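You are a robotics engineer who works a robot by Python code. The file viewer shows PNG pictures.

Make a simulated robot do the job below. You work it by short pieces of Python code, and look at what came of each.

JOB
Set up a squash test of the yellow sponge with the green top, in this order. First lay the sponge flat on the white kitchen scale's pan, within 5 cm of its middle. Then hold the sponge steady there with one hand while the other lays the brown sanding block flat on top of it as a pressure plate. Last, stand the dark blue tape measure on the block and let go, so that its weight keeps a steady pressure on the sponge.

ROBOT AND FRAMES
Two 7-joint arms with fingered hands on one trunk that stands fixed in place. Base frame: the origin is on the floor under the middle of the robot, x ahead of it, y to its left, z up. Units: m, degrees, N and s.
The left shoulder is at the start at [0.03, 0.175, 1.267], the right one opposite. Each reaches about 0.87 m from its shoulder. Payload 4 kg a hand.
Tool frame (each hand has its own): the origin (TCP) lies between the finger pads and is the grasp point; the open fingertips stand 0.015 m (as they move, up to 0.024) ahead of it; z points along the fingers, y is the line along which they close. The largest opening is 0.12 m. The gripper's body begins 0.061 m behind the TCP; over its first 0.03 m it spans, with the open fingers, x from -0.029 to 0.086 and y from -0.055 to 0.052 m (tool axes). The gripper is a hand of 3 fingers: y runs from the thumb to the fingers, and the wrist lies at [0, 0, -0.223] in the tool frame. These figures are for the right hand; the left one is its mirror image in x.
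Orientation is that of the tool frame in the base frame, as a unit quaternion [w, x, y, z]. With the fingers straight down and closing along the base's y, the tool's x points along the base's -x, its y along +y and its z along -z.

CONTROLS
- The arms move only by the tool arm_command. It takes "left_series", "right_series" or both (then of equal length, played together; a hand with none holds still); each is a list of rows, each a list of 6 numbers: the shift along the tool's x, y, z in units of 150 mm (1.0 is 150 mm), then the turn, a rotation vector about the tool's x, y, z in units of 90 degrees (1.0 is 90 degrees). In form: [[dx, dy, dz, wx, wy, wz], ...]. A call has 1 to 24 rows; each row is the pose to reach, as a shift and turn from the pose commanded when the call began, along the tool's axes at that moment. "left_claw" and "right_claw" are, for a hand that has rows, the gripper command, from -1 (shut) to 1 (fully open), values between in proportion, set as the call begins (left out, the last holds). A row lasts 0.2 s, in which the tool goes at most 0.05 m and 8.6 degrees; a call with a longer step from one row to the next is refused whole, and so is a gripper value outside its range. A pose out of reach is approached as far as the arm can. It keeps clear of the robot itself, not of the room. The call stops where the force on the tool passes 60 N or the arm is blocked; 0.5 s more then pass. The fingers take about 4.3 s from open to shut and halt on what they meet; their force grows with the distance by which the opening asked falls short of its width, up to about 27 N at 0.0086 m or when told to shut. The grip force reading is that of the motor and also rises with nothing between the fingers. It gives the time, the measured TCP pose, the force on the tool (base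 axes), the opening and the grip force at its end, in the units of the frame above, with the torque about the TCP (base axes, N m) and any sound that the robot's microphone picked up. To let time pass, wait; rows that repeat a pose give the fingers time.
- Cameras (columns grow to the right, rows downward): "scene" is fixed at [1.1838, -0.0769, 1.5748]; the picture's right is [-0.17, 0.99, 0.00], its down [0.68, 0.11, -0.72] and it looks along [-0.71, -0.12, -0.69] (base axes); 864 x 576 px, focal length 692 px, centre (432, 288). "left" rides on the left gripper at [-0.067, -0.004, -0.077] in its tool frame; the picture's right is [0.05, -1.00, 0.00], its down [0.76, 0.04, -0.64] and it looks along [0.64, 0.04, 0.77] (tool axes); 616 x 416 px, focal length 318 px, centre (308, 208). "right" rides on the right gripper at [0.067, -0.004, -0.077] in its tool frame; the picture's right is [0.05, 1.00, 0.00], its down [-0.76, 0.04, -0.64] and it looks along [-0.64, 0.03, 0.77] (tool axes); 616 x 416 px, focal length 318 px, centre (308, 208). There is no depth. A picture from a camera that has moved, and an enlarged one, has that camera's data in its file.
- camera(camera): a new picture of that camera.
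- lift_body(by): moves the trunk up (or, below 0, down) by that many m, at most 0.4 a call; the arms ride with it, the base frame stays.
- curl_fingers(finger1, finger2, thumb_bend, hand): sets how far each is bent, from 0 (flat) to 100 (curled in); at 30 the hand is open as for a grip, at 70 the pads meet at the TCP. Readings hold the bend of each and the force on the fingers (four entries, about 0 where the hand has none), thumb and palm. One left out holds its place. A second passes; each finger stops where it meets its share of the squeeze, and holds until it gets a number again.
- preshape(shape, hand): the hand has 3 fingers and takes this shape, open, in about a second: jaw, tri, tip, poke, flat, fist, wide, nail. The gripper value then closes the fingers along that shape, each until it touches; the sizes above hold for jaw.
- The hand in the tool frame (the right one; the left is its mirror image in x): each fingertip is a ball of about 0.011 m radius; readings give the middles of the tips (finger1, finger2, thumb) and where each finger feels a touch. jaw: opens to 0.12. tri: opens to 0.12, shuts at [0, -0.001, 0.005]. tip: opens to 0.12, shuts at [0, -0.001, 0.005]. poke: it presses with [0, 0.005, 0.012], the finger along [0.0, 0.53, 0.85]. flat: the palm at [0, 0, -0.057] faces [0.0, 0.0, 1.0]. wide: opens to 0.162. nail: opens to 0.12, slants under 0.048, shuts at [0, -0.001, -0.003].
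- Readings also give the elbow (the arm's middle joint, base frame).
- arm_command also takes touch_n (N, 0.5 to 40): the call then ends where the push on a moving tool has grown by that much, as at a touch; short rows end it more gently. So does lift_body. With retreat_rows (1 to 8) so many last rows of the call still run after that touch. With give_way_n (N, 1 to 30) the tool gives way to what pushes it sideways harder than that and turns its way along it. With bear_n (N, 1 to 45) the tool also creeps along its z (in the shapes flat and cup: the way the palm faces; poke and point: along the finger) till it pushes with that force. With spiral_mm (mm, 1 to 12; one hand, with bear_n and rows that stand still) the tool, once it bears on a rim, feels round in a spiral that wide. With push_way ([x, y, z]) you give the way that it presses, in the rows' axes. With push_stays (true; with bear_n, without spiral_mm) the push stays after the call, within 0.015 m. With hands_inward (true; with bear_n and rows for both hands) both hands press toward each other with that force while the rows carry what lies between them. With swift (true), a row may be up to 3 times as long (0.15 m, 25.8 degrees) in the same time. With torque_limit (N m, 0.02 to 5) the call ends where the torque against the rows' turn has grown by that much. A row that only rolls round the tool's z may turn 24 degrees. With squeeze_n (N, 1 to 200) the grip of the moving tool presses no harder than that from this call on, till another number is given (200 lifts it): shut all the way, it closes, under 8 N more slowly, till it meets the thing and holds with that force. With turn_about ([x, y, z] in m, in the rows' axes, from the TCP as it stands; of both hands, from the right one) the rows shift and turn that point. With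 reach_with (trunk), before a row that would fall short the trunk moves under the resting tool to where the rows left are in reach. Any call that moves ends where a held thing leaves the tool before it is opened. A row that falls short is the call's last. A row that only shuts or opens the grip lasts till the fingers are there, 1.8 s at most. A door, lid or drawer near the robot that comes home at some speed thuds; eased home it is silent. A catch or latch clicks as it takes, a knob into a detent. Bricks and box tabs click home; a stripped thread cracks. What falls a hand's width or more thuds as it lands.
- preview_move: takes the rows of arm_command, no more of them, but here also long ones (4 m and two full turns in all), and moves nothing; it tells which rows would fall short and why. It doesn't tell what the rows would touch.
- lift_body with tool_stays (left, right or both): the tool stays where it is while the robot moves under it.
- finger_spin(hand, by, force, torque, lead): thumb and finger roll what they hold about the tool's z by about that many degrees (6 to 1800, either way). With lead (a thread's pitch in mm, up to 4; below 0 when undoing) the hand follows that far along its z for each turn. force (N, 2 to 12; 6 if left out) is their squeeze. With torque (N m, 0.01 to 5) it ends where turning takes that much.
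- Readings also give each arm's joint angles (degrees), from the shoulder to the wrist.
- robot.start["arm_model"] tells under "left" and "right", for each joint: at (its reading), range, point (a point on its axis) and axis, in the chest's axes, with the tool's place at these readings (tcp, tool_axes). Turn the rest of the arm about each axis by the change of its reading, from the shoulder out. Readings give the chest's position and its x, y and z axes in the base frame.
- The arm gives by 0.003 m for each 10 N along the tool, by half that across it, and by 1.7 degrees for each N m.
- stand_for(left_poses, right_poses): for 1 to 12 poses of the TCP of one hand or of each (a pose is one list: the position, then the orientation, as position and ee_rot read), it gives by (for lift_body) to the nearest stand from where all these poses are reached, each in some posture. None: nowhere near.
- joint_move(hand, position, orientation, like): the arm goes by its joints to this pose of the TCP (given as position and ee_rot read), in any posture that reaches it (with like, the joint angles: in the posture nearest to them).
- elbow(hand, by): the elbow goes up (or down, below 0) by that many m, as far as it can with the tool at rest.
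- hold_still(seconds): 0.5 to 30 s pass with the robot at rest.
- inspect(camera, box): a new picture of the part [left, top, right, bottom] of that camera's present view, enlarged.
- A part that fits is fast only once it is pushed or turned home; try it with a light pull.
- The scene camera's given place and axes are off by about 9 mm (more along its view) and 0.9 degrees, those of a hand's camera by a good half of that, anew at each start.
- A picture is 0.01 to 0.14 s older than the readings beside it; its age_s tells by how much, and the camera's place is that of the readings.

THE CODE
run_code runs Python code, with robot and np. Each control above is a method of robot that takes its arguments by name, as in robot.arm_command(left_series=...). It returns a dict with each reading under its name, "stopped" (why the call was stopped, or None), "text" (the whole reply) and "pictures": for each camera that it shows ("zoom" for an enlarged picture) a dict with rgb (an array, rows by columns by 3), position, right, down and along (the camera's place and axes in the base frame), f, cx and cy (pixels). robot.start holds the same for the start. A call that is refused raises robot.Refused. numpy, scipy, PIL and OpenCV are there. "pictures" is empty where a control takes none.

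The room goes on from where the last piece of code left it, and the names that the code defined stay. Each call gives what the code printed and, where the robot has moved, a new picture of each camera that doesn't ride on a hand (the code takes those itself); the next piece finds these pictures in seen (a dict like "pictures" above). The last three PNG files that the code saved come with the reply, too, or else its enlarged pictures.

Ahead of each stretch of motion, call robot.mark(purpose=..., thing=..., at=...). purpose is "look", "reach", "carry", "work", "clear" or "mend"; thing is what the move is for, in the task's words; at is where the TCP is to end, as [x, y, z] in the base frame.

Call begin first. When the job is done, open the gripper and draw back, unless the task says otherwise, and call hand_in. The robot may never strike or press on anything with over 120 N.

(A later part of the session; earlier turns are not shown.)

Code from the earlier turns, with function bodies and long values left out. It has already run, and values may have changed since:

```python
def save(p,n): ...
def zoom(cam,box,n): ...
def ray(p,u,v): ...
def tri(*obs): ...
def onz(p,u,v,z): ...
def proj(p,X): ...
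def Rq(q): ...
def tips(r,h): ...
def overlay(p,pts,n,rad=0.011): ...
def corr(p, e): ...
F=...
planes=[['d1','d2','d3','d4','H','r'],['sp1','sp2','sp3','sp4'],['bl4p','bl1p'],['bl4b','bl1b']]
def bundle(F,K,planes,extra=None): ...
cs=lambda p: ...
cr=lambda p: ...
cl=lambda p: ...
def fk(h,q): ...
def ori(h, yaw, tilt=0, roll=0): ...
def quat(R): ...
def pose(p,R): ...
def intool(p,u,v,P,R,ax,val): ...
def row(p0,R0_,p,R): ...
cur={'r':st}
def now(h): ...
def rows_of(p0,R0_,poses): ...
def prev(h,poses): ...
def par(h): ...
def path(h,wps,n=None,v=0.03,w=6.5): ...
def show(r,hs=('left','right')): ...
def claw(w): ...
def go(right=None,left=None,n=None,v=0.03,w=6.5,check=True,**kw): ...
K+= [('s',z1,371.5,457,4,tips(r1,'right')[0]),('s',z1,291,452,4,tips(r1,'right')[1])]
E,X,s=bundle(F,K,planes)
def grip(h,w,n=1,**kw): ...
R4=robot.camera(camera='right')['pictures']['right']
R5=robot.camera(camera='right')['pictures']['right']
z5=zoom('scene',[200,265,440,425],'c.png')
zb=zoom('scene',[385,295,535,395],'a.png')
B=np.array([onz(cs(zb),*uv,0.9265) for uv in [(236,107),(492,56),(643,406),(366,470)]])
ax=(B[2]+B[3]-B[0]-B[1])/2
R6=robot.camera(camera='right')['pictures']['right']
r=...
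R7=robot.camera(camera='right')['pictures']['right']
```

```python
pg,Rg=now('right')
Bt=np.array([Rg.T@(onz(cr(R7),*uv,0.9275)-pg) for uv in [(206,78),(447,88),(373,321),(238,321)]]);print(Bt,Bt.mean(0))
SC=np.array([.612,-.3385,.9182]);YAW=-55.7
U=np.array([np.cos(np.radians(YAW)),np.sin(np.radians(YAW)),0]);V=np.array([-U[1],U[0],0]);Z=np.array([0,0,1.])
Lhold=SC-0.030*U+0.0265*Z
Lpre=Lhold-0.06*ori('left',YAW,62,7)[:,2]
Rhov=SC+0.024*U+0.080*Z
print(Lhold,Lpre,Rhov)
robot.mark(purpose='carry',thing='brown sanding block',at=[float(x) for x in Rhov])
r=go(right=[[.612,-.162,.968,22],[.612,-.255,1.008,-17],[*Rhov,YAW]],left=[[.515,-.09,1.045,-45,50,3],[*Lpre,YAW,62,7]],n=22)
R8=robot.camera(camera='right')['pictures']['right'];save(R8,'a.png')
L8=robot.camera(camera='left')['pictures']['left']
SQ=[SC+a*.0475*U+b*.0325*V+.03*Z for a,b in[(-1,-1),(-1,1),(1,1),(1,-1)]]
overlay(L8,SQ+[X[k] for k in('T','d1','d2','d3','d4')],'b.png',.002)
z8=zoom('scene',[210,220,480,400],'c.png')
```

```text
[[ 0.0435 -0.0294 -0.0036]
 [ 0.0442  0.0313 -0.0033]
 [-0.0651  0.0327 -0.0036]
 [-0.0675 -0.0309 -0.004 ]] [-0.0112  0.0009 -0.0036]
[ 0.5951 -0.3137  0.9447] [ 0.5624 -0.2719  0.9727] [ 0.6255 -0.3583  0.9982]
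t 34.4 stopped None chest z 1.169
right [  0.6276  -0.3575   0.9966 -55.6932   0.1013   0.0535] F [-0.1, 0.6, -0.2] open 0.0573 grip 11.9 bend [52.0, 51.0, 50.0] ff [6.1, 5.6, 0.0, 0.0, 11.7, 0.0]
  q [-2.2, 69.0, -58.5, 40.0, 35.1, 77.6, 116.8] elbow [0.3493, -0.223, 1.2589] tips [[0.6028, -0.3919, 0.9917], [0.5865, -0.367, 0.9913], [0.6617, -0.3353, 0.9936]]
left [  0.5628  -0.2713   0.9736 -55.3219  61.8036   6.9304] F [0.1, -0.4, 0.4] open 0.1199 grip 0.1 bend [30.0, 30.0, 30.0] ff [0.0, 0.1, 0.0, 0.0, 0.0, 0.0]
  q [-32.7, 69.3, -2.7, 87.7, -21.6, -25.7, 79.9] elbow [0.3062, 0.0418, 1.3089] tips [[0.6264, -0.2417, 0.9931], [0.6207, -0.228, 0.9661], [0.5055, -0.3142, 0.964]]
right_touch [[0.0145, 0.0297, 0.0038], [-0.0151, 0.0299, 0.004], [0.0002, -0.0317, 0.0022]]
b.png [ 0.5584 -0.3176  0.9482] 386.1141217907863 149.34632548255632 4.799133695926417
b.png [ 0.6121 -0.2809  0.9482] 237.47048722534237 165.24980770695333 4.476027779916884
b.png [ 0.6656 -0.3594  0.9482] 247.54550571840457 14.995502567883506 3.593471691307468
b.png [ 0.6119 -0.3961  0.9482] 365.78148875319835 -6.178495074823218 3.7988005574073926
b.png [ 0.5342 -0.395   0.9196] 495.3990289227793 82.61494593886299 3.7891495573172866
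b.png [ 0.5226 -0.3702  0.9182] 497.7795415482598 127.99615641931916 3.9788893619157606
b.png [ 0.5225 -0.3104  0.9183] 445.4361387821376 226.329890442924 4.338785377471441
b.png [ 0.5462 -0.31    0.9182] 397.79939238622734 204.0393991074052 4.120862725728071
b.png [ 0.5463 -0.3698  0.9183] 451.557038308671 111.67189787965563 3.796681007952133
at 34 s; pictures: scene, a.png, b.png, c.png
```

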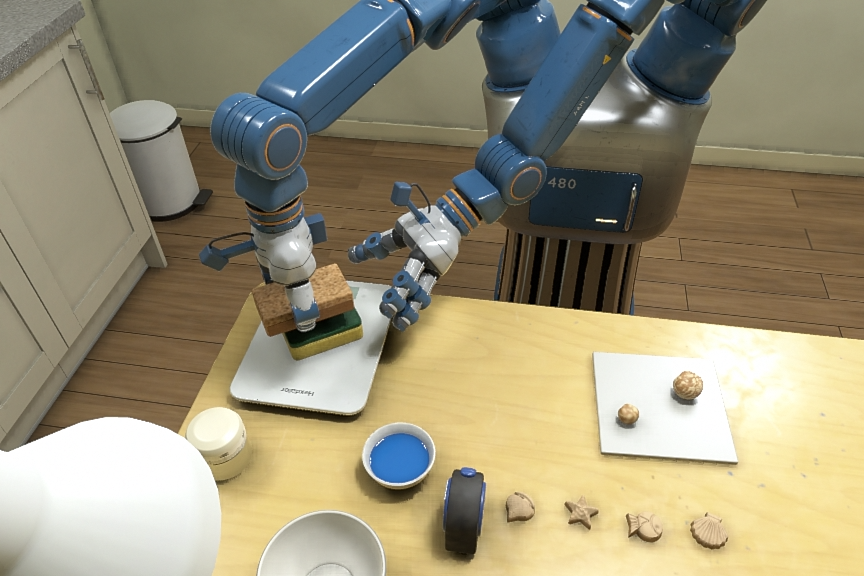

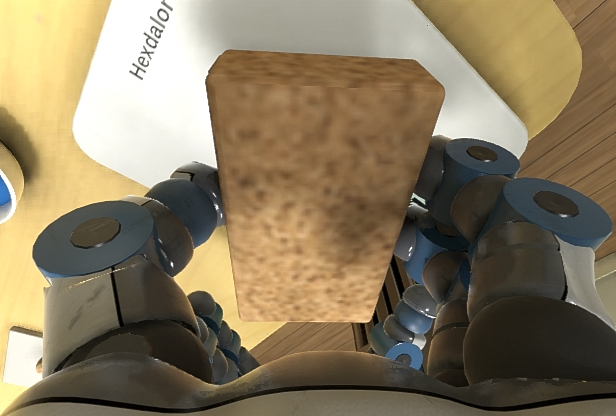

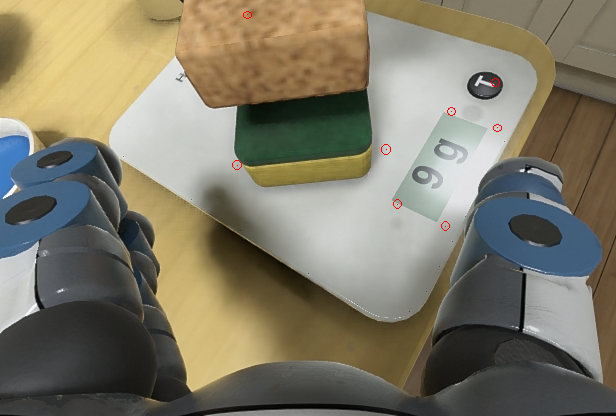

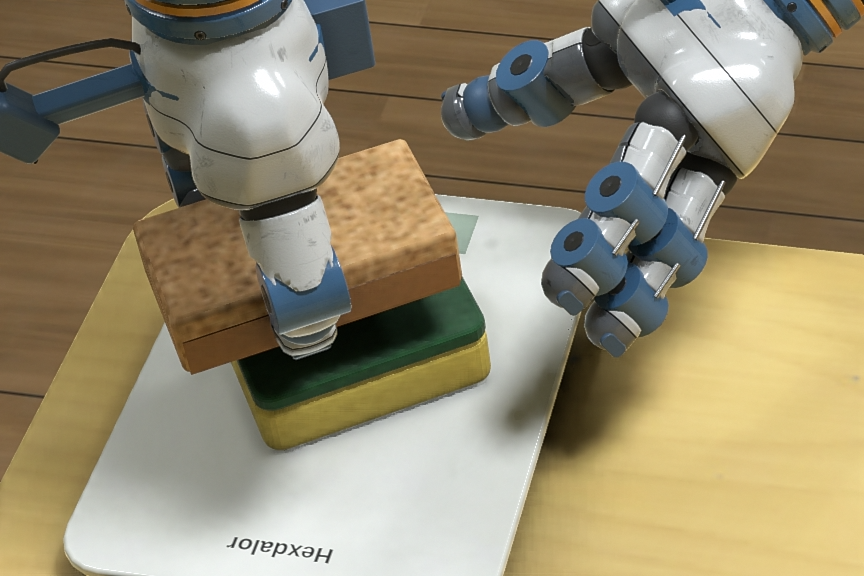

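```python
for k,uv in [('T',(485,84)),('d1',(487,127)),('d2',(437,222)),('d3',(391,201)),('d4',(443,112))]: F[k].append(('l',L8,*uv,1))
K+=[('l',L8,*uv,3,P) for uv,P in [((373,149),SQ[0]),((236,165),SQ[1])]]
E,X,s=bundle(F,K,planes)
print([onz(cl(L8),*uv,.9482) for uv in [(373,149),(236,165)]])
print([proj(cs(z8),t) for t in tips(cur['r'],'left')])
robot.mark(purpose='reach',thing='yellow sponge with the green top',at=[float(x) for x in Lhold])
r=go(left=[[*Lhold,YAW,62,7]],n=6,left_claw=claw(.103),squeeze_n=4,touch_n=4)
L9=robot.camera(camera='left')['pictures']['left'];save(L9,'a.png')
z9=zoom('scene',[230,240,440,380],'b.png')
```

```text
cost 27.260872674245718 82
[[-0.0028 -0.0007 -0.0075 -0.003  -0.0173  0.0131]
 [-0.0028  0.0018 -0.0081  0.0046  0.0064  0.0017]
 [ 0.0023  0.0014 -0.0057  0.0002  0.0008  0.0025]]
T [ 0.5339 -0.3955  0.9192] [0.0008 0.001  0.0013]
d1 [ 0.5224 -0.3708  0.918 ] [0.0008 0.0009 0.0012]
d2 [ 0.5221 -0.3111  0.918 ] [0.0008 0.0008 0.0012]
d3 [ 0.5458 -0.3105  0.9179] [0.0007 0.0007 0.0012]
d4 [ 0.546  -0.3704  0.918 ] [0.0008 0.0009 0.0012]
H [ 0.7107 -0.3201  0.9179] [0.001  0.0009 0.0013]
r [ 0.7122 -0.3607  0.918 ] [0.001  0.001  0.0013]
sp1 [ 0.5206 -0.2312  0.9296] [0.0011 0.0011 0.0014]
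sp2 [ 0.5165 -0.167   0.9294] [0.0011 0.0009 0.0014]
sp3 [ 0.6105 -0.1605  0.9294] [0.0009 0.0008 0.0014]
sp4 [ 0.6151 -0.2254  0.9297] [0.0009 0.001  0.0014]
bl4 [ 0.6124 -0.086   0.9259] [0.0016 0.0015 0.0023]
bl4b [ 0.6119 -0.0882  0.9008] [0.0013 0.0011 0.0018]
bl4p [ 0.6109 -0.0888  0.9176] [0.0012 0.0009 0.0016]
bl1p [ 0.512  -0.125   0.9175] [0.0012 0.001  0.0016]
bl1b [ 0.5121 -0.1247  0.901 ] [0.0013 0.0011 0.0018]
[array([ 0.5599, -0.3166,  0.9482]), array([ 0.6113, -0.2809,  0.9482])]
[array([570.869 , 279.5776]), array([613.6272, 322.3275]), array([470.1311, 109.7632])]
t 37.4 stopped None chest z 1.169
left [  0.5952  -0.3145   0.9435 -55.9953  61.8542   6.7961] F [0.5, -0.2, 1.0] open 0.1023 grip 0.0 bend [36.0, 36.0, 36.0] ff [0.0, 0.1, 0.1, 0.0, 0.0, 0.0]
  q [-30.9, 80.4, 1.2, 69.3, -25.0, -17.7, 80.9] elbow [0.3146, 0.0201, 1.2448] tips [[0.6519, -0.2902, 0.9615], [0.6466, -0.2767, 0.9347], [0.5443, -0.3518, 0.9343]]
right_touch [[0.015, 0.0306, 0.004], [-0.0151, 0.0301, 0.0042], [0.0003, -0.0318, 0.0029]]
at 37 s; pictures: scene, a.png, b.png
```

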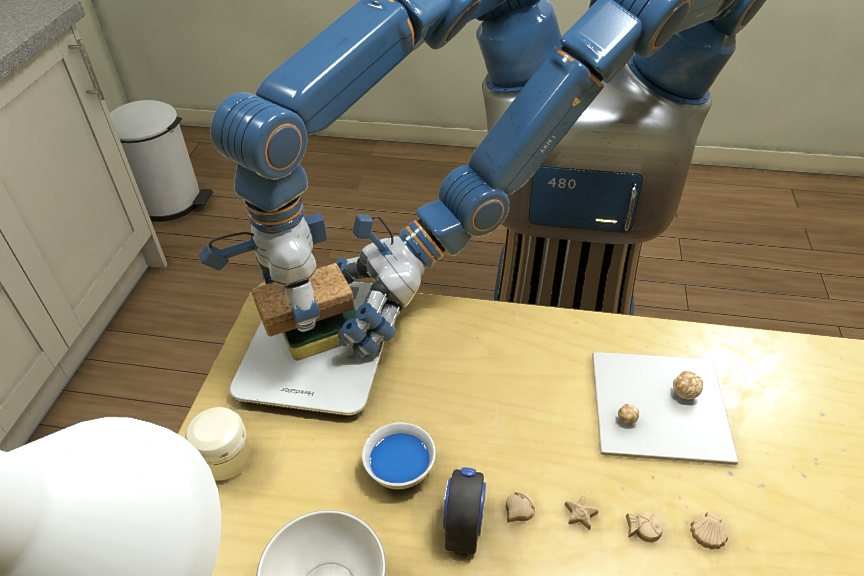

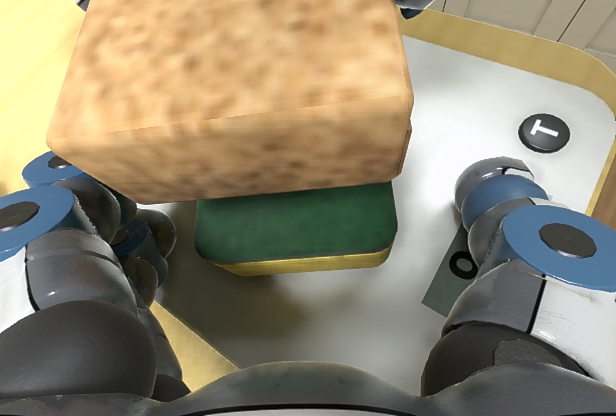

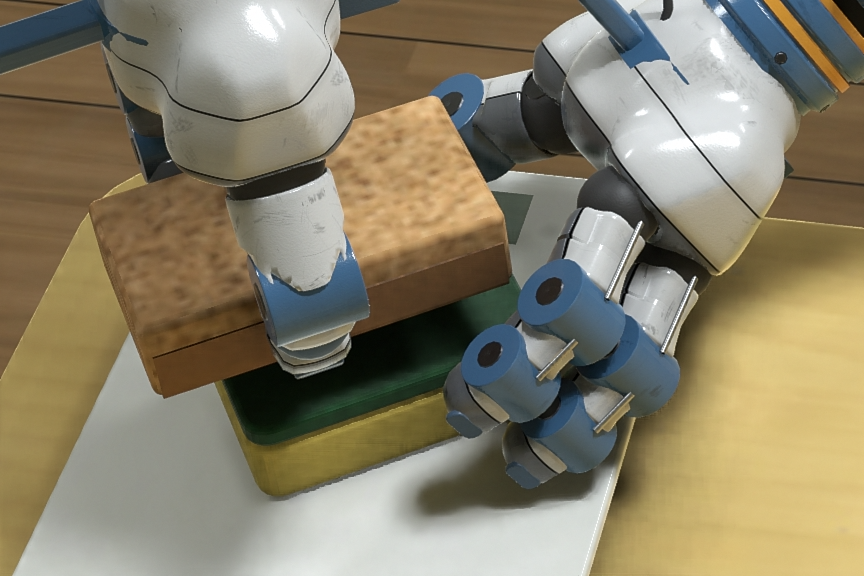

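```python
robot.mark(purpose='work',thing='yellow sponge with the green top (hold it steady)',at=[float(x) for x in Lhold])
r=robot.curl_fingers(hand='left',finger2=52,thumb_bend=51);show(r)
print((tips(r,'left')-SC)@np.stack([U,V,Z],1))
L10=robot.camera(camera='left')['pictures']['left'];save(L10,'a.png')
z10=zoom('scene',[230,240,440,380],'b.png')
```

```text
t 38.6 stopped None chest z 1.169
left [  0.5944  -0.3155   0.9424 -55.9953  61.8542   6.7961] F [0.1, 0.5, -0.2] open 0.0973 grip 0.0 bend [36.0, 41.0, 40.0] ff [0.0, 0.1, 0.0, 0.0, 0.1, 0.0]
  q [-30.9, 80.5, 1.3, 69.1, -25.1, -17.7, 80.9] elbow [0.3152, 0.0216, 1.2449] tips [[0.6511, -0.2912, 0.9604], [0.6385, -0.2837, 0.9329], [0.5563, -0.3462, 0.934]]
right [  0.6276  -0.3575   0.9966 -55.5384   0.1014   0.0534] F [-0.4, 0.1, 0.2] open 0.0573 grip 12.2 bend [52.0, 51.0, 50.0] ff [6.2, 5.5, 0.0, 0.1, 11.7, 0.0]
  q [-2.3, 69.0, -58.5, 40.0, 35.1, 77.6, 116.8] elbow [0.3493, -0.223, 1.2589] tips [[0.6029, -0.392, 0.9917], [0.5865, -0.3671, 0.9913], [0.6617, -0.3352, 0.9936]]
right_touch [[0.0147, 0.0299, 0.0046], [-0.0148, 0.0302, 0.0046], [0.0005, -0.0322, 0.0029]]
[[-0.0171  0.059   0.0422]
 [-0.0303  0.0527  0.0147]
 [-0.025  -0.0503  0.0158]]
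at 39 s; pictures: scene, a.png, b.png
```

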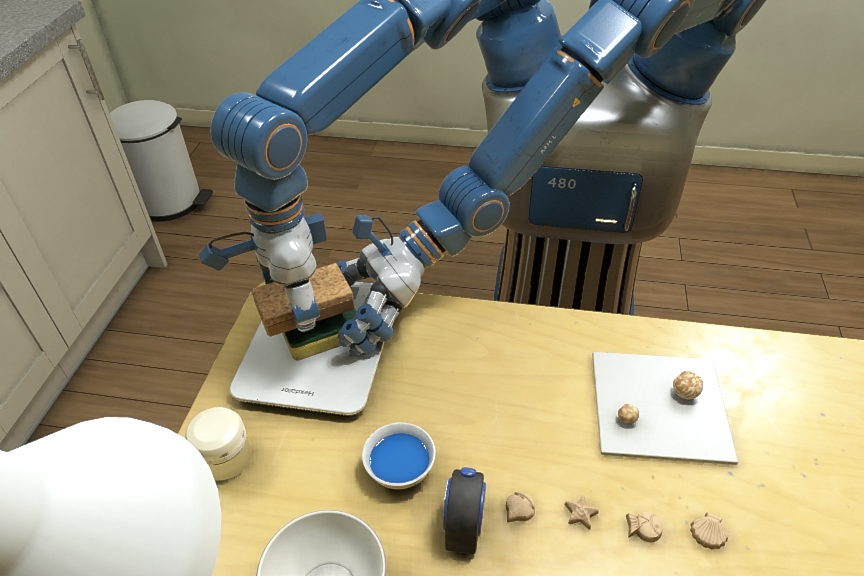

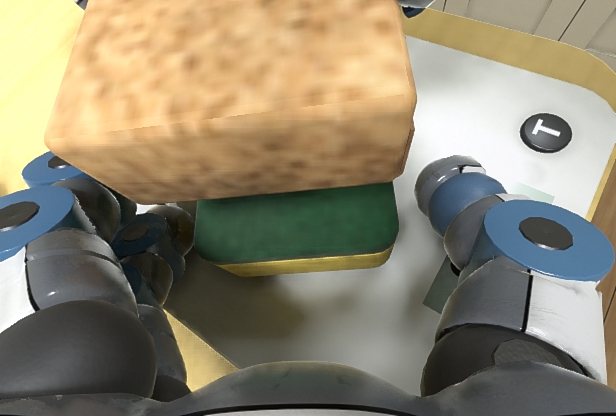

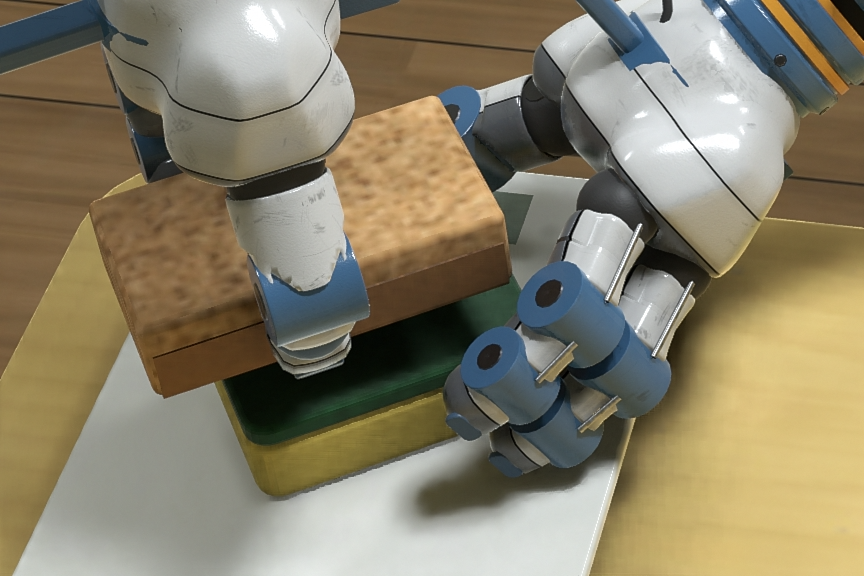

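```python
r=robot.hold_still(seconds=0.5);show(r)
print((tips(r,'left')-SC)@np.stack([U,V,Z],1))
L10=robot.camera(camera='left')['pictures']['left'];save(L10,'a.png')
z10=zoom('scene',[230,240,440,380],'b.png')
```

```text
t 39.2 stopped None chest z 1.169
left [  0.5944  -0.3155   0.9425 -55.9953  61.8542   6.7961] F [0.2, -0.1, 0.7] open 0.0929 grip 0.1 bend [36.0, 44.0, 51.0] ff [0.0, 0.0, 0.1, 0.1, 0.0, 0.0]
  q [-30.9, 80.5, 1.3, 69.1, -25.1, -17.7, 80.9] elbow [0.3152, 0.0216, 1.2449] tips [[0.6511, -0.2912, 0.9605], [0.636, -0.285, 0.9329], [0.5598, -0.3444, 0.9345]]
right [  0.6276  -0.3575   0.9966 -55.5384   0.1014   0.0534] F [-0.4, 0.7, -0.9] open 0.0573 grip 12.4 bend [52.0, 51.0, 50.0] ff [6.2, 5.5, 0.0, 0.1, 11.7, 0.0]
  q [-2.3, 69.0, -58.5, 40.0, 35.1, 77.6, 116.8] elbow [0.3493, -0.223, 1.2589] tips [[0.6029, -0.392, 0.9917], [0.5865, -0.3671, 0.9913], [0.6617, -0.3352, 0.9936]]
right_touch [[0.0154, 0.0301, 0.0036], [-0.0153, 0.0301, 0.0046], [-0.0005, -0.0317, 0.0039]]
[[-0.0171  0.059   0.0423]
 [-0.0306  0.0499  0.0147]
 [-0.0246 -0.0465  0.0163]]
at 39 s; pictures: scene, a.png, b.png
```

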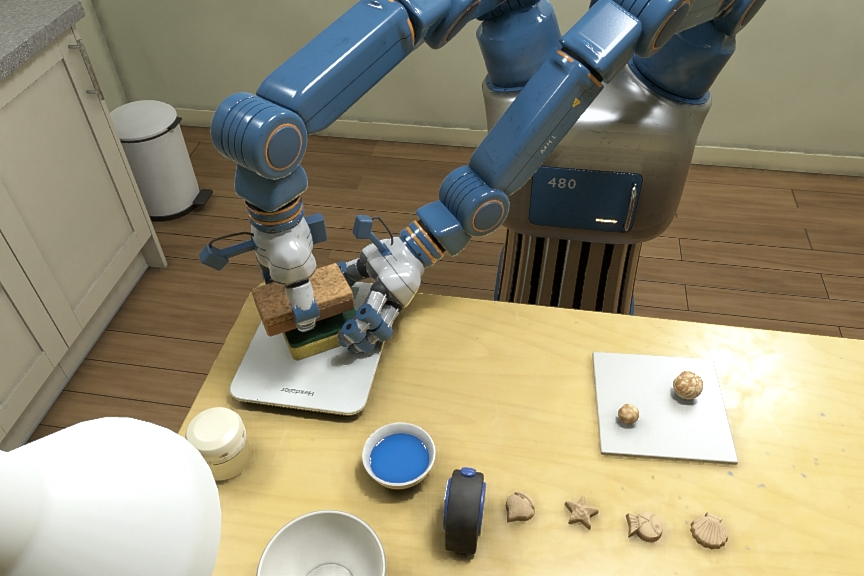

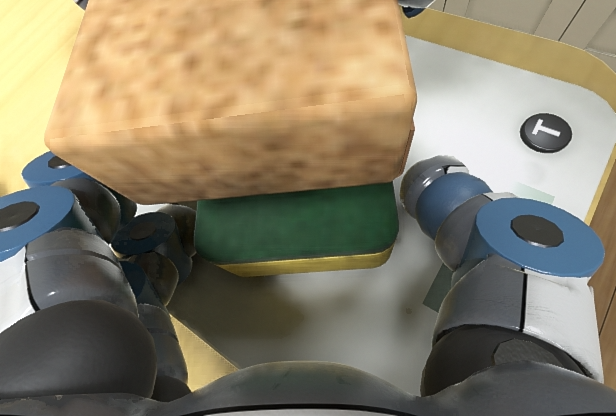

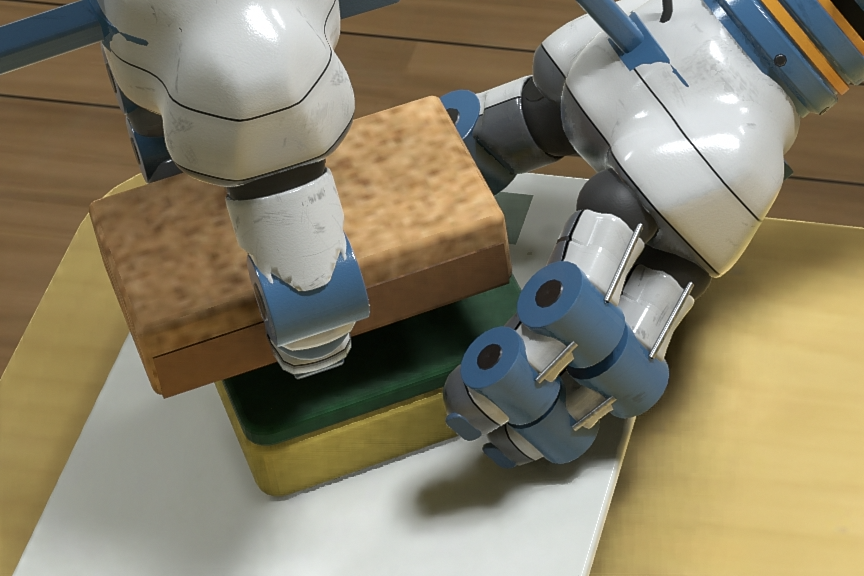

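```python
r=robot.hold_still(seconds=1.0);show(r,('left',))
print((tips(r,'left')-SC)@np.stack([U,V,Z],1))
L10=robot.camera(camera='left')['pictures']['left'];save(L10,'a.png')
z10=zoom('scene',[230,240,440,380],'b.png')
```

```text
t 40.2 stopped None chest z 1.169
left [  0.5944  -0.3155   0.9424 -55.9953  61.8542   6.7961] F [-0.1, -0.3, -0.6] open 0.0891 grip 0.1 bend [36.0, 48.0, 51.0] ff [0.1, 0.0, 0.0, 0.0, 0.0, 0.0]
  q [-30.9, 80.5, 1.3, 69.1, -25.1, -17.7, 80.9] elbow [0.3152, 0.0216, 1.2449] tips [[0.6511, -0.2912, 0.9604], [0.6302, -0.2893, 0.9318], [0.5623, -0.3403, 0.9361]]
right_touch [[0.0138, 0.0302, 0.0046], [-0.015, 0.0294, 0.0044], [0.0004, -0.0314, 0.0036]]
[[-0.0171  0.059   0.0422]
 [-0.0304  0.0428  0.0136]
 [-0.0265 -0.042   0.0179]]
at 40 s; pictures: scene, a.png, b.png
```

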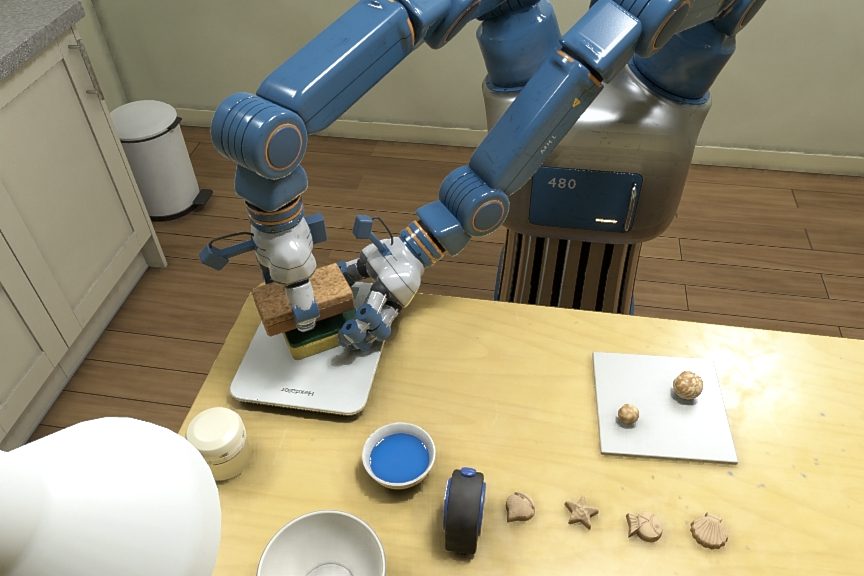

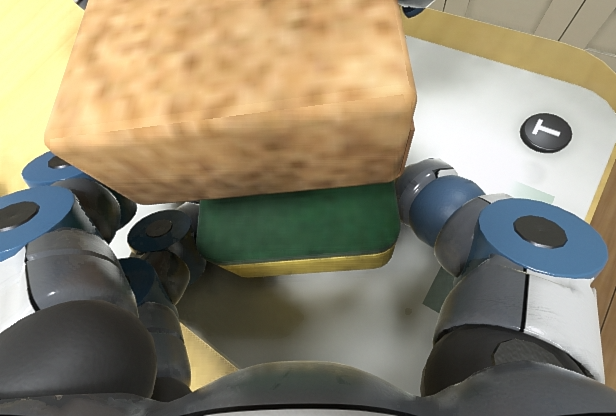

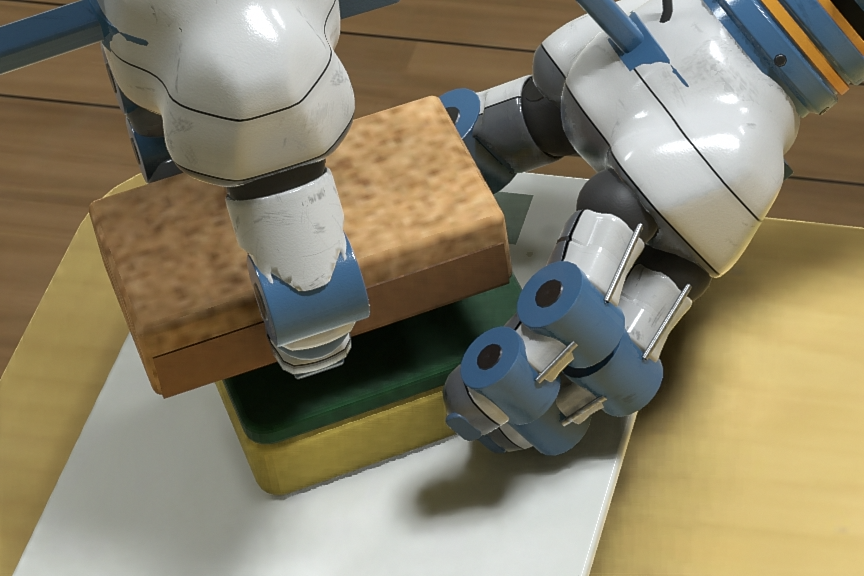

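```python
r=robot.curl_fingers(hand='left',finger2=53,thumb_bend=53);show(r,('left',))
print((tips(r,'left')-SC)@np.stack([U,V,Z],1))
L10=robot.camera(camera='left')['pictures']['left'];save(L10,'a.png')
z10=zoom('scene',[230,240,440,380],'b.png')
```

```text
t 41.1 stopped None chest z 1.169
left [  0.5944  -0.3155   0.9425 -55.9953  61.8542   6.7961] F [-0.5, -0.4, 0.4] open 0.0867 grip 0.0 bend [36.0, 49.0, 53.0] ff [0.0, 0.0, 0.0, 0.1, 0.1, 0.0]
  q [-30.9, 80.5, 1.3, 69.1, -25.1, -17.7, 80.9] elbow [0.3152, 0.0216, 1.2449] tips [[0.6511, -0.2912, 0.9605], [0.6291, -0.2904, 0.9317], [0.5644, -0.3394, 0.9363]]
right_touch [[0.015, 0.0296, 0.0042], [-0.0142, 0.03, 0.0044], [0.0001, -0.0324, 0.0034]]
[[-0.0171  0.059   0.0423]
 [-0.0301  0.0412  0.0135]
 [-0.026  -0.0398  0.0181]]
at 41 s; pictures: scene, a.png, b.png
```

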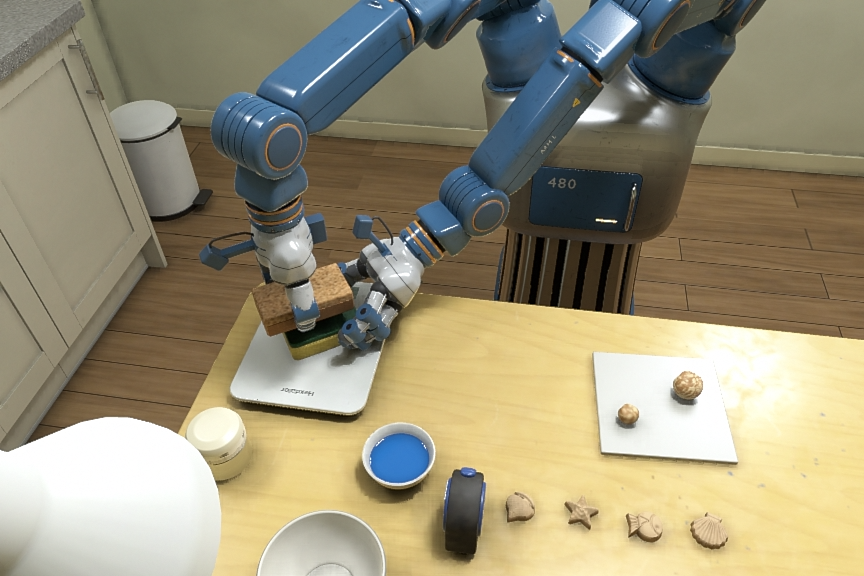

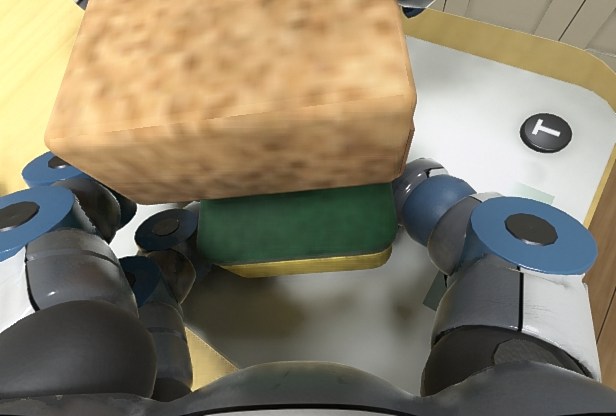

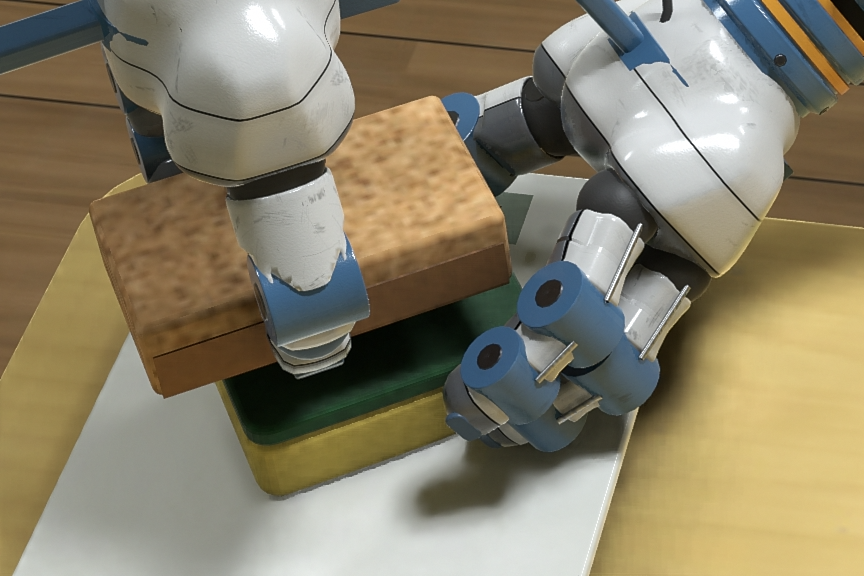

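```python
r=robot.curl_fingers(hand='left',finger2=57,thumb_bend=56);show(r,('left',))
print((tips(r,'left')-SC)@np.stack([U,V,Z],1));print(r['text'])
L10=robot.camera(camera='left')['pictures']['left'];save(L10,'a.png')
z10=zoom('scene',[230,240,440,380],'b.png')
```

```text
t 42.0 stopped None chest z 1.169
left [  0.5943  -0.3155   0.9425 -55.9953  61.8542   6.7961] F [-0.2, 0.8, -0.2] open 0.0836 grip 0.1 bend [36.0, 49.0, 55.0] ff [0.0, 0.1, 0.0, 0.0, 0.0, 0.0]
  q [-30.9, 80.5, 1.3, 69.1, -25.1, -17.7, 80.9] elbow [0.3152, 0.0216, 1.2449] tips [[0.651, -0.2912, 0.9605], [0.6291, -0.2909, 0.9311], [0.5666, -0.3378, 0.936]]
right_touch [[0.0149, 0.0304, 0.0039], [-0.0145, 0.0304, 0.0045], [0.0007, -0.032, 0.0026]]
[[-0.0171  0.0589  0.0423]
 [-0.0297  0.041   0.0129]
 [-0.0262 -0.0372  0.0178]]
clock: 42.0
left_position: [0.5943, -0.3155, 0.9425]
left_ee_rot: [0.477, 0.429, 0.742, -0.196]
left_wrist_force: [-0.2, 0.8, -0.2]
left_mean force: [-0.08, 0.05, 0.07]
left_torque: [0.03, -0.01, 0.05]
left_opening: 0.0836
left_gripper_force: 0.1
left_shape: fingers
left_bend: [36.0, 49.0, 55.0]
left_finger forces: [0.0, 0.1, 0.0, 0.0, 0.0, 0.0]
left_fingertips: [[-0.0149, 0.0623, 0.0051], [0.0149, 0.041, 0.0069], [0.0006, -0.036, 0.0037]]
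left_joint angles: [-30.9, 80.5, 1.3, 69.1, -25.1, -17.7, 80.9]
left_elbow: [0.3152, 0.0216, 1.2449]
right_position: [0.6276, -0.3575, 0.9966]
right_ee_rot: [0.0, 0.885, -0.466, 0.001]
right_wrist_force: [-0.5, 0.8, 0.5]
right_mean force: [0.43, 0.05, -0.49]
right_torque: [0.01, -0.01, -0.02]
right_opening: 0.0573
right_gripper_force: 12.2
right_shape: jaw
right_bend: [52.0, 51.0, 50.0]
right_finger forces: [6.2, 5.5, 0.0, 0.0, 11.7, 0.0]
right_fingertips: [[0.0144, 0.0399, 0.0049], [-0.0153, 0.0393, 0.0052], [0.0009, -0.0407, 0.003]]
right_touch: [[0.0149, 0.0304, 0.0039], [-0.0145, 0.0304, 0.0045], [0.0007, -0.032, 0.0026]]
right_joint angles: [-2.3, 69.0, -58.5, 40.0, 35.1, 77.6, 116.8]
right_elbow: [0.3493, -0.223, 1.2589]
trunk travel left (down, up): [-0.229, 0.311]
chest position: [0.0004, 0.0006, 1.169]
chest axes: [[1.0, 0.0, -0.0005], [0.0, 1.0, 0.0001], [0.0005, -0.0001, 1.0]]
at 42 s; pictures: scene, a.png, b.png
```

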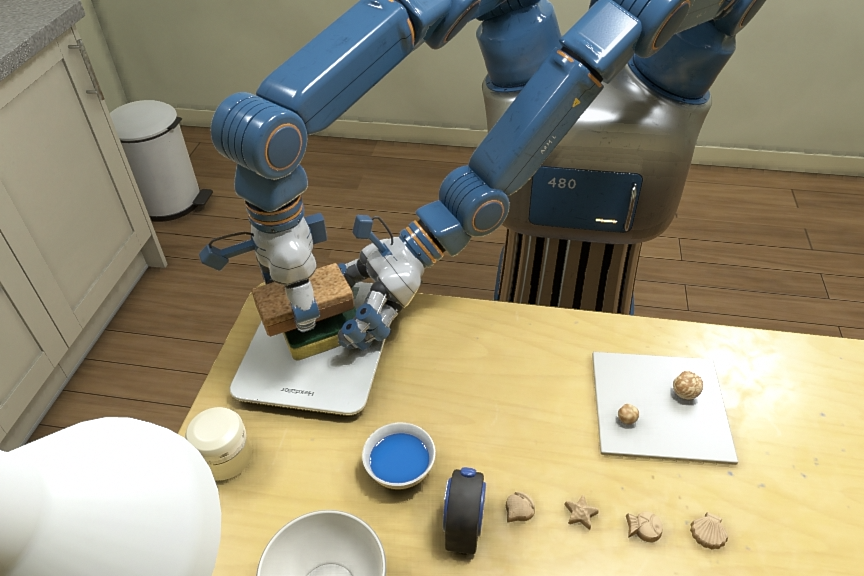

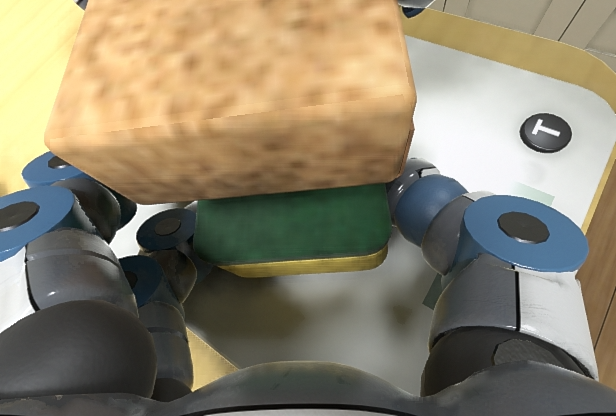

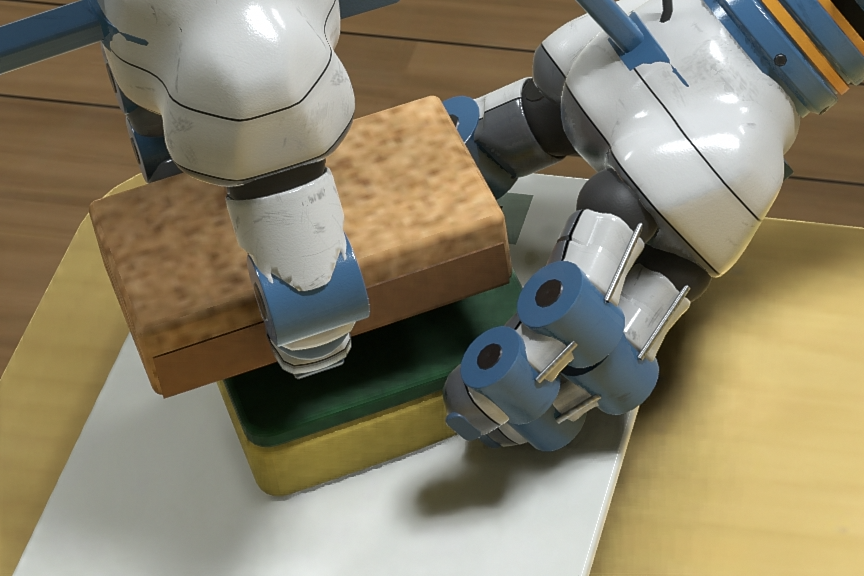

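```python
Rpl=SC+0.011*U+0.001*V;Rpl[2]=0.9698
robot.mark(purpose='carry',thing='brown sanding block',at=[float(x) for x in Rpl])
r=go(right=[[Rpl[0],Rpl[1],.982,YAW],[*Rpl,YAW]],n=8,touch_n=3)
show(r);print(r['text'])
L11=robot.camera(camera='left')['pictures']['left'];save(L11,'a.png')
R11=robot.camera(camera='right')['pictures']['right'];save(R11,'c.png')
z11=zoom('scene',[230,240,440,380],'b.png')
```

```text
t 43.8 stopped None chest z 1.169
right [  0.62    -0.3481   0.9725 -56.2058   0.108   -0.2022] F [-1.1, -1.8, 2.1] open 0.0571 grip 12.5 bend [52.0, 52.0, 50.0] ff [6.6, 5.8, 0.1, 0.0, 11.0, 0.0]
  q [-5.0, 68.9, -58.0, 47.8, 35.3, 71.9, 115.7] elbow [0.3522, -0.2128, 1.2628] tips [[0.5969, -0.3819, 0.9675], [0.5805, -0.357, 0.9686], [0.6542, -0.3252, 0.9693]]
right_touch [[0.0146, 0.0297, 0.0046], [-0.0149, 0.03, 0.0036], [0.0003, -0.032, 0.0027]]
t 43.8 stopped None chest z 1.169
left [  0.5942  -0.3154   0.9425 -55.9459  61.811    6.8844] F [-0.3, 0.2, -0.4] open 0.0828 grip 0.1 bend [36.0, 49.0, 55.0] ff [0.0, 0.1, 0.0, 0.0, 0.0, 0.1]
  q [-30.9, 80.5, 1.3, 69.1, -25.1, -17.6, 80.9] elbow [0.3152, 0.0216, 1.2449] tips [[0.6508, -0.291, 0.9606], [0.629, -0.2907, 0.9311], [0.568, -0.3373, 0.9364]]
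right [  0.62    -0.3481   0.9725 -56.2058   0.108   -0.2022] F [-1.1, -1.8, 2.1] open 0.0571 grip 12.5 bend [52.0, 52.0, 50.0] ff [6.6, 5.8, 0.1, 0.0, 11.0, 0.0]
  q [-5.0, 68.9, -58.0, 47.8, 35.3, 71.9, 115.7] elbow [0.3522, -0.2128, 1.2628] tips [[0.5969, -0.3819, 0.9675], [0.5805, -0.357, 0.9686], [0.6542, -0.3252, 0.9693]]
right_touch [[0.0146, 0.0297, 0.0046], [-0.0149, 0.03, 0.0036], [0.0003, -0.032, 0.0027]]
clock: 43.8
left_position: [0.5942, -0.3154, 0.9425]
left_ee_rot: [0.477, 0.429, 0.742, -0.195]
left_wrist_force: [-0.3, 0.2, -0.4]
left_torque: [0.04, -0.01, -0.05]
left_opening: 0.0828
left_gripper_force: 0.1
left_shape: fingers
left_bend: [36.0, 49.0, 55.0]
left_finger forces: [0.0, 0.1, 0.0, 0.0, 0.0, 0.1]
left_fingertips: [[-0.0149, 0.0623, 0.0051], [0.0149, 0.041, 0.0069], [0.0001, -0.0345, 0.004]]
left_joint angles: [-30.9, 80.5, 1.3, 69.1, -25.1, -17.6, 80.9]
left_elbow: [0.3152, 0.0216, 1.2449]
right_position: [0.62, -0.3481, 0.9725]
right_ee_rot: [0.002, 0.882, -0.471, 0.0]
right_wrist_force: [-1.1, -1.8, 2.1]
right_torque: [-0.04, 0.09, -0.01]
right_opening: 0.0571
right_gripper_force: 12.5
right_shape: jaw
right_bend: [52.0, 52.0, 50.0]
right_finger forces: [6.6, 5.8, 0.1, 0.0, 11.0, 0.0]
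right_fingertips: [[0.0152, 0.038, 0.0052], [-0.0146, 0.0378, 0.004], [0.0, -0.0412, 0.0031]]
right_touch: [[0.0146, 0.0297, 0.0046], [-0.0149, 0.03, 0.0036], [0.0003, -0.032, 0.0027]]
right_joint angles: [-5.0, 68.9, -58.0, 47.8, 35.3, 71.9, 115.7]
right_elbow: [0.3522, -0.2128, 1.2628]
right joints allow a turn about the tool's z of: [60.0, -310.0]
trunk travel left (down, up): [-0.229, 0.311]
chest position: [0.0001, 0.0006, 1.169]
chest axes: [[1.0, 0.0, -0.0002], [0.0, 1.0, 0.0], [0.0002, 0.0, 1.0]]
at 44 s; pictures: scene, a.png, c.png, b.png
```

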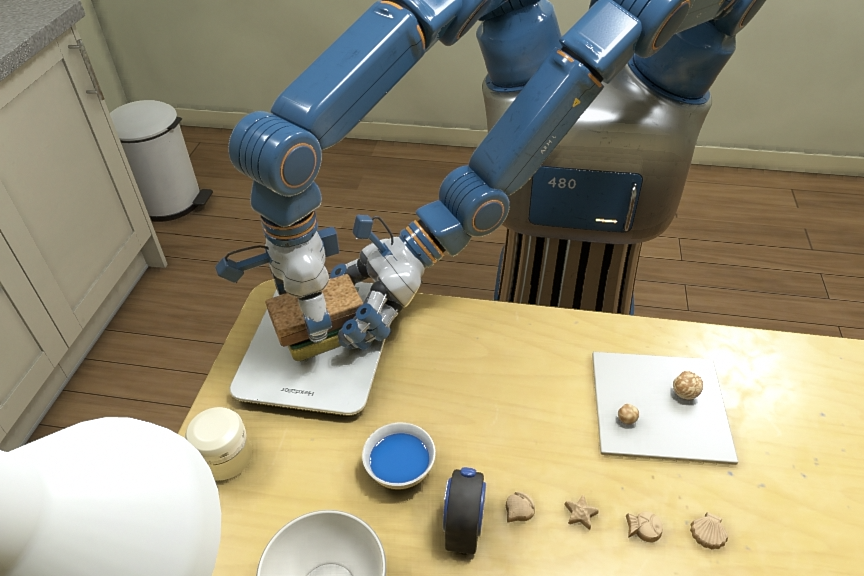

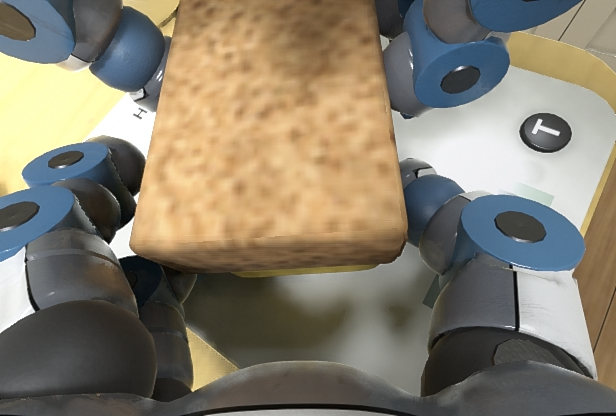

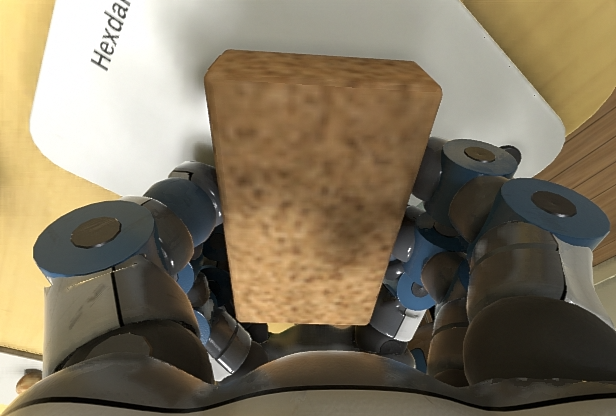

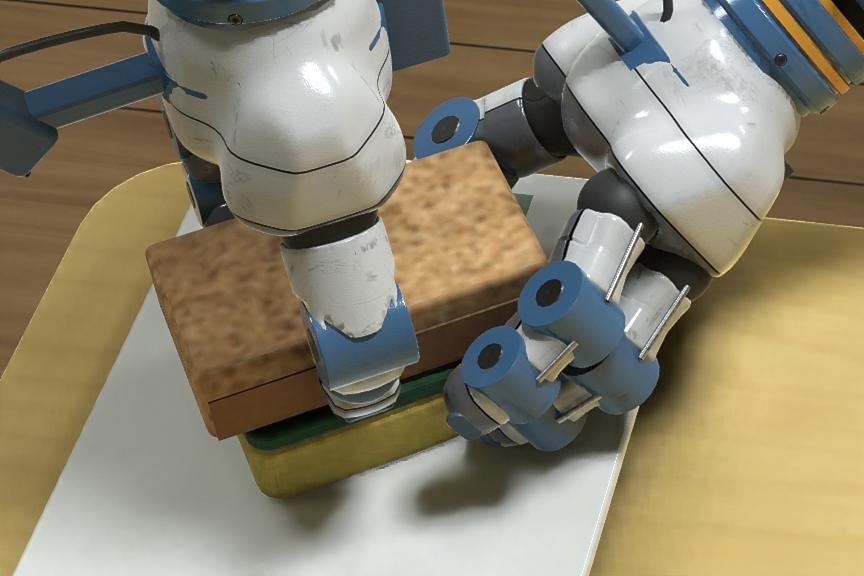

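```python
z12=zoom('scene',[255,285,375,365],'a.png')
z13=zoom('left',[110,160,470,340],'b.png')
```

```text
at 44 s; pictures: a.png, b.png
```

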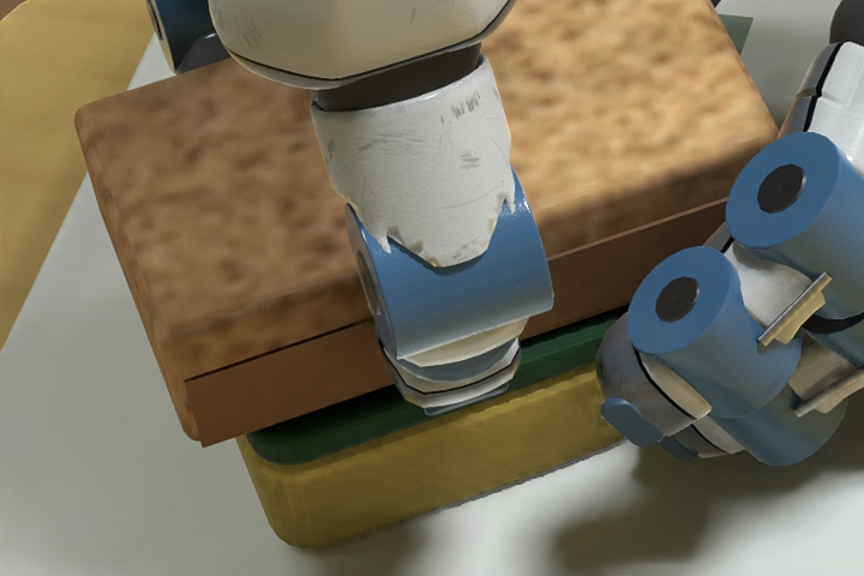

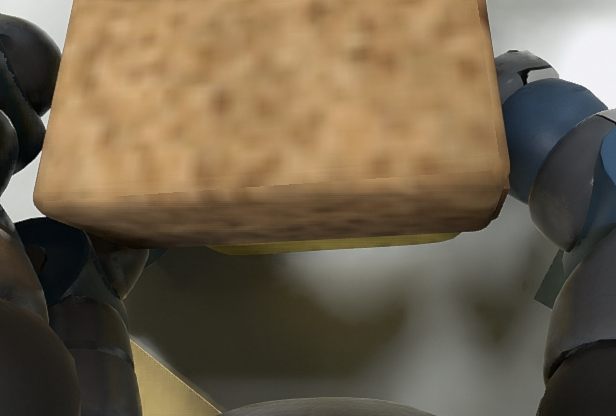

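```python
robot.mark(purpose='clear',thing='brown sanding block',at=[.622,-.351,1.02])
r=grip('right',.084,1)
if r['right_opening']>.075:
    r=go(right=[[.622,-.351,1.02,YAW]],n=5)
show(r,('left',))
L12=robot.camera(camera='left')['pictures']['left'];save(L12,'a.png')
R12=robot.camera(camera='right')['pictures']['right'];save(R12,'c.png')
z12=zoom('scene',[230,240,440,380],'b.png')
```

```text
t 45.4 stopped None chest z 1.169
right [  0.6191  -0.3477   0.9697 -56.2057   0.054   -0.1011] F [0.3, 0.6, -0.6] open 0.0837 grip 0.0 bend [42.0, 42.0, 42.0] ff [0.0, 0.0, 0.0, 0.0, 0.0, 0.0]
  q [-5.0, 69.0, -57.9, 48.0, 35.4, 71.7, 115.6] elbow [0.3517, -0.2144, 1.2636] tips [[0.5844, -0.3888, 0.964], [0.5675, -0.3642, 0.966], [0.6639, -0.3174, 0.9665]]
t 46.7 stopped None chest z 1.169
right [  0.6204  -0.3509   1.0211 -55.5387   0.2081  -0.1494] F [-0.1, 0.0, -0.2] open 0.0837 grip 0.0 bend [42.0, 42.0, 42.0] ff [0.1, 0.0, 0.1, 0.1, 0.0, 0.0]
  q [-5.4, 65.5, -58.7, 44.3, 33.4, 77.7, 116.4] elbow [0.3419, -0.2185, 1.2806] tips [[0.5861, -0.3924, 1.0155], [0.569, -0.368, 1.0174], [0.6649, -0.3201, 1.0179]]
t 46.7 stopped None chest z 1.169
left [  0.5944  -0.3155   0.9424 -55.9459  61.811    6.8844] F [0.5, 0.0, 0.4] open 0.0829 grip 0.1 bend [36.0, 49.0, 55.0] ff [0.0, 0.0, 0.0, 0.0, 0.1, 0.0]
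  q [-30.9, 80.5, 1.2, 69.1, -25.1, -17.7, 80.9] elbow [0.3152, 0.0216, 1.2449] tips [[0.651, -0.2911, 0.9605], [0.6293, -0.2903, 0.9298], [0.5682, -0.3374, 0.9363]]
at 47 s; pictures: scene, a.png, c.png, b.png
```

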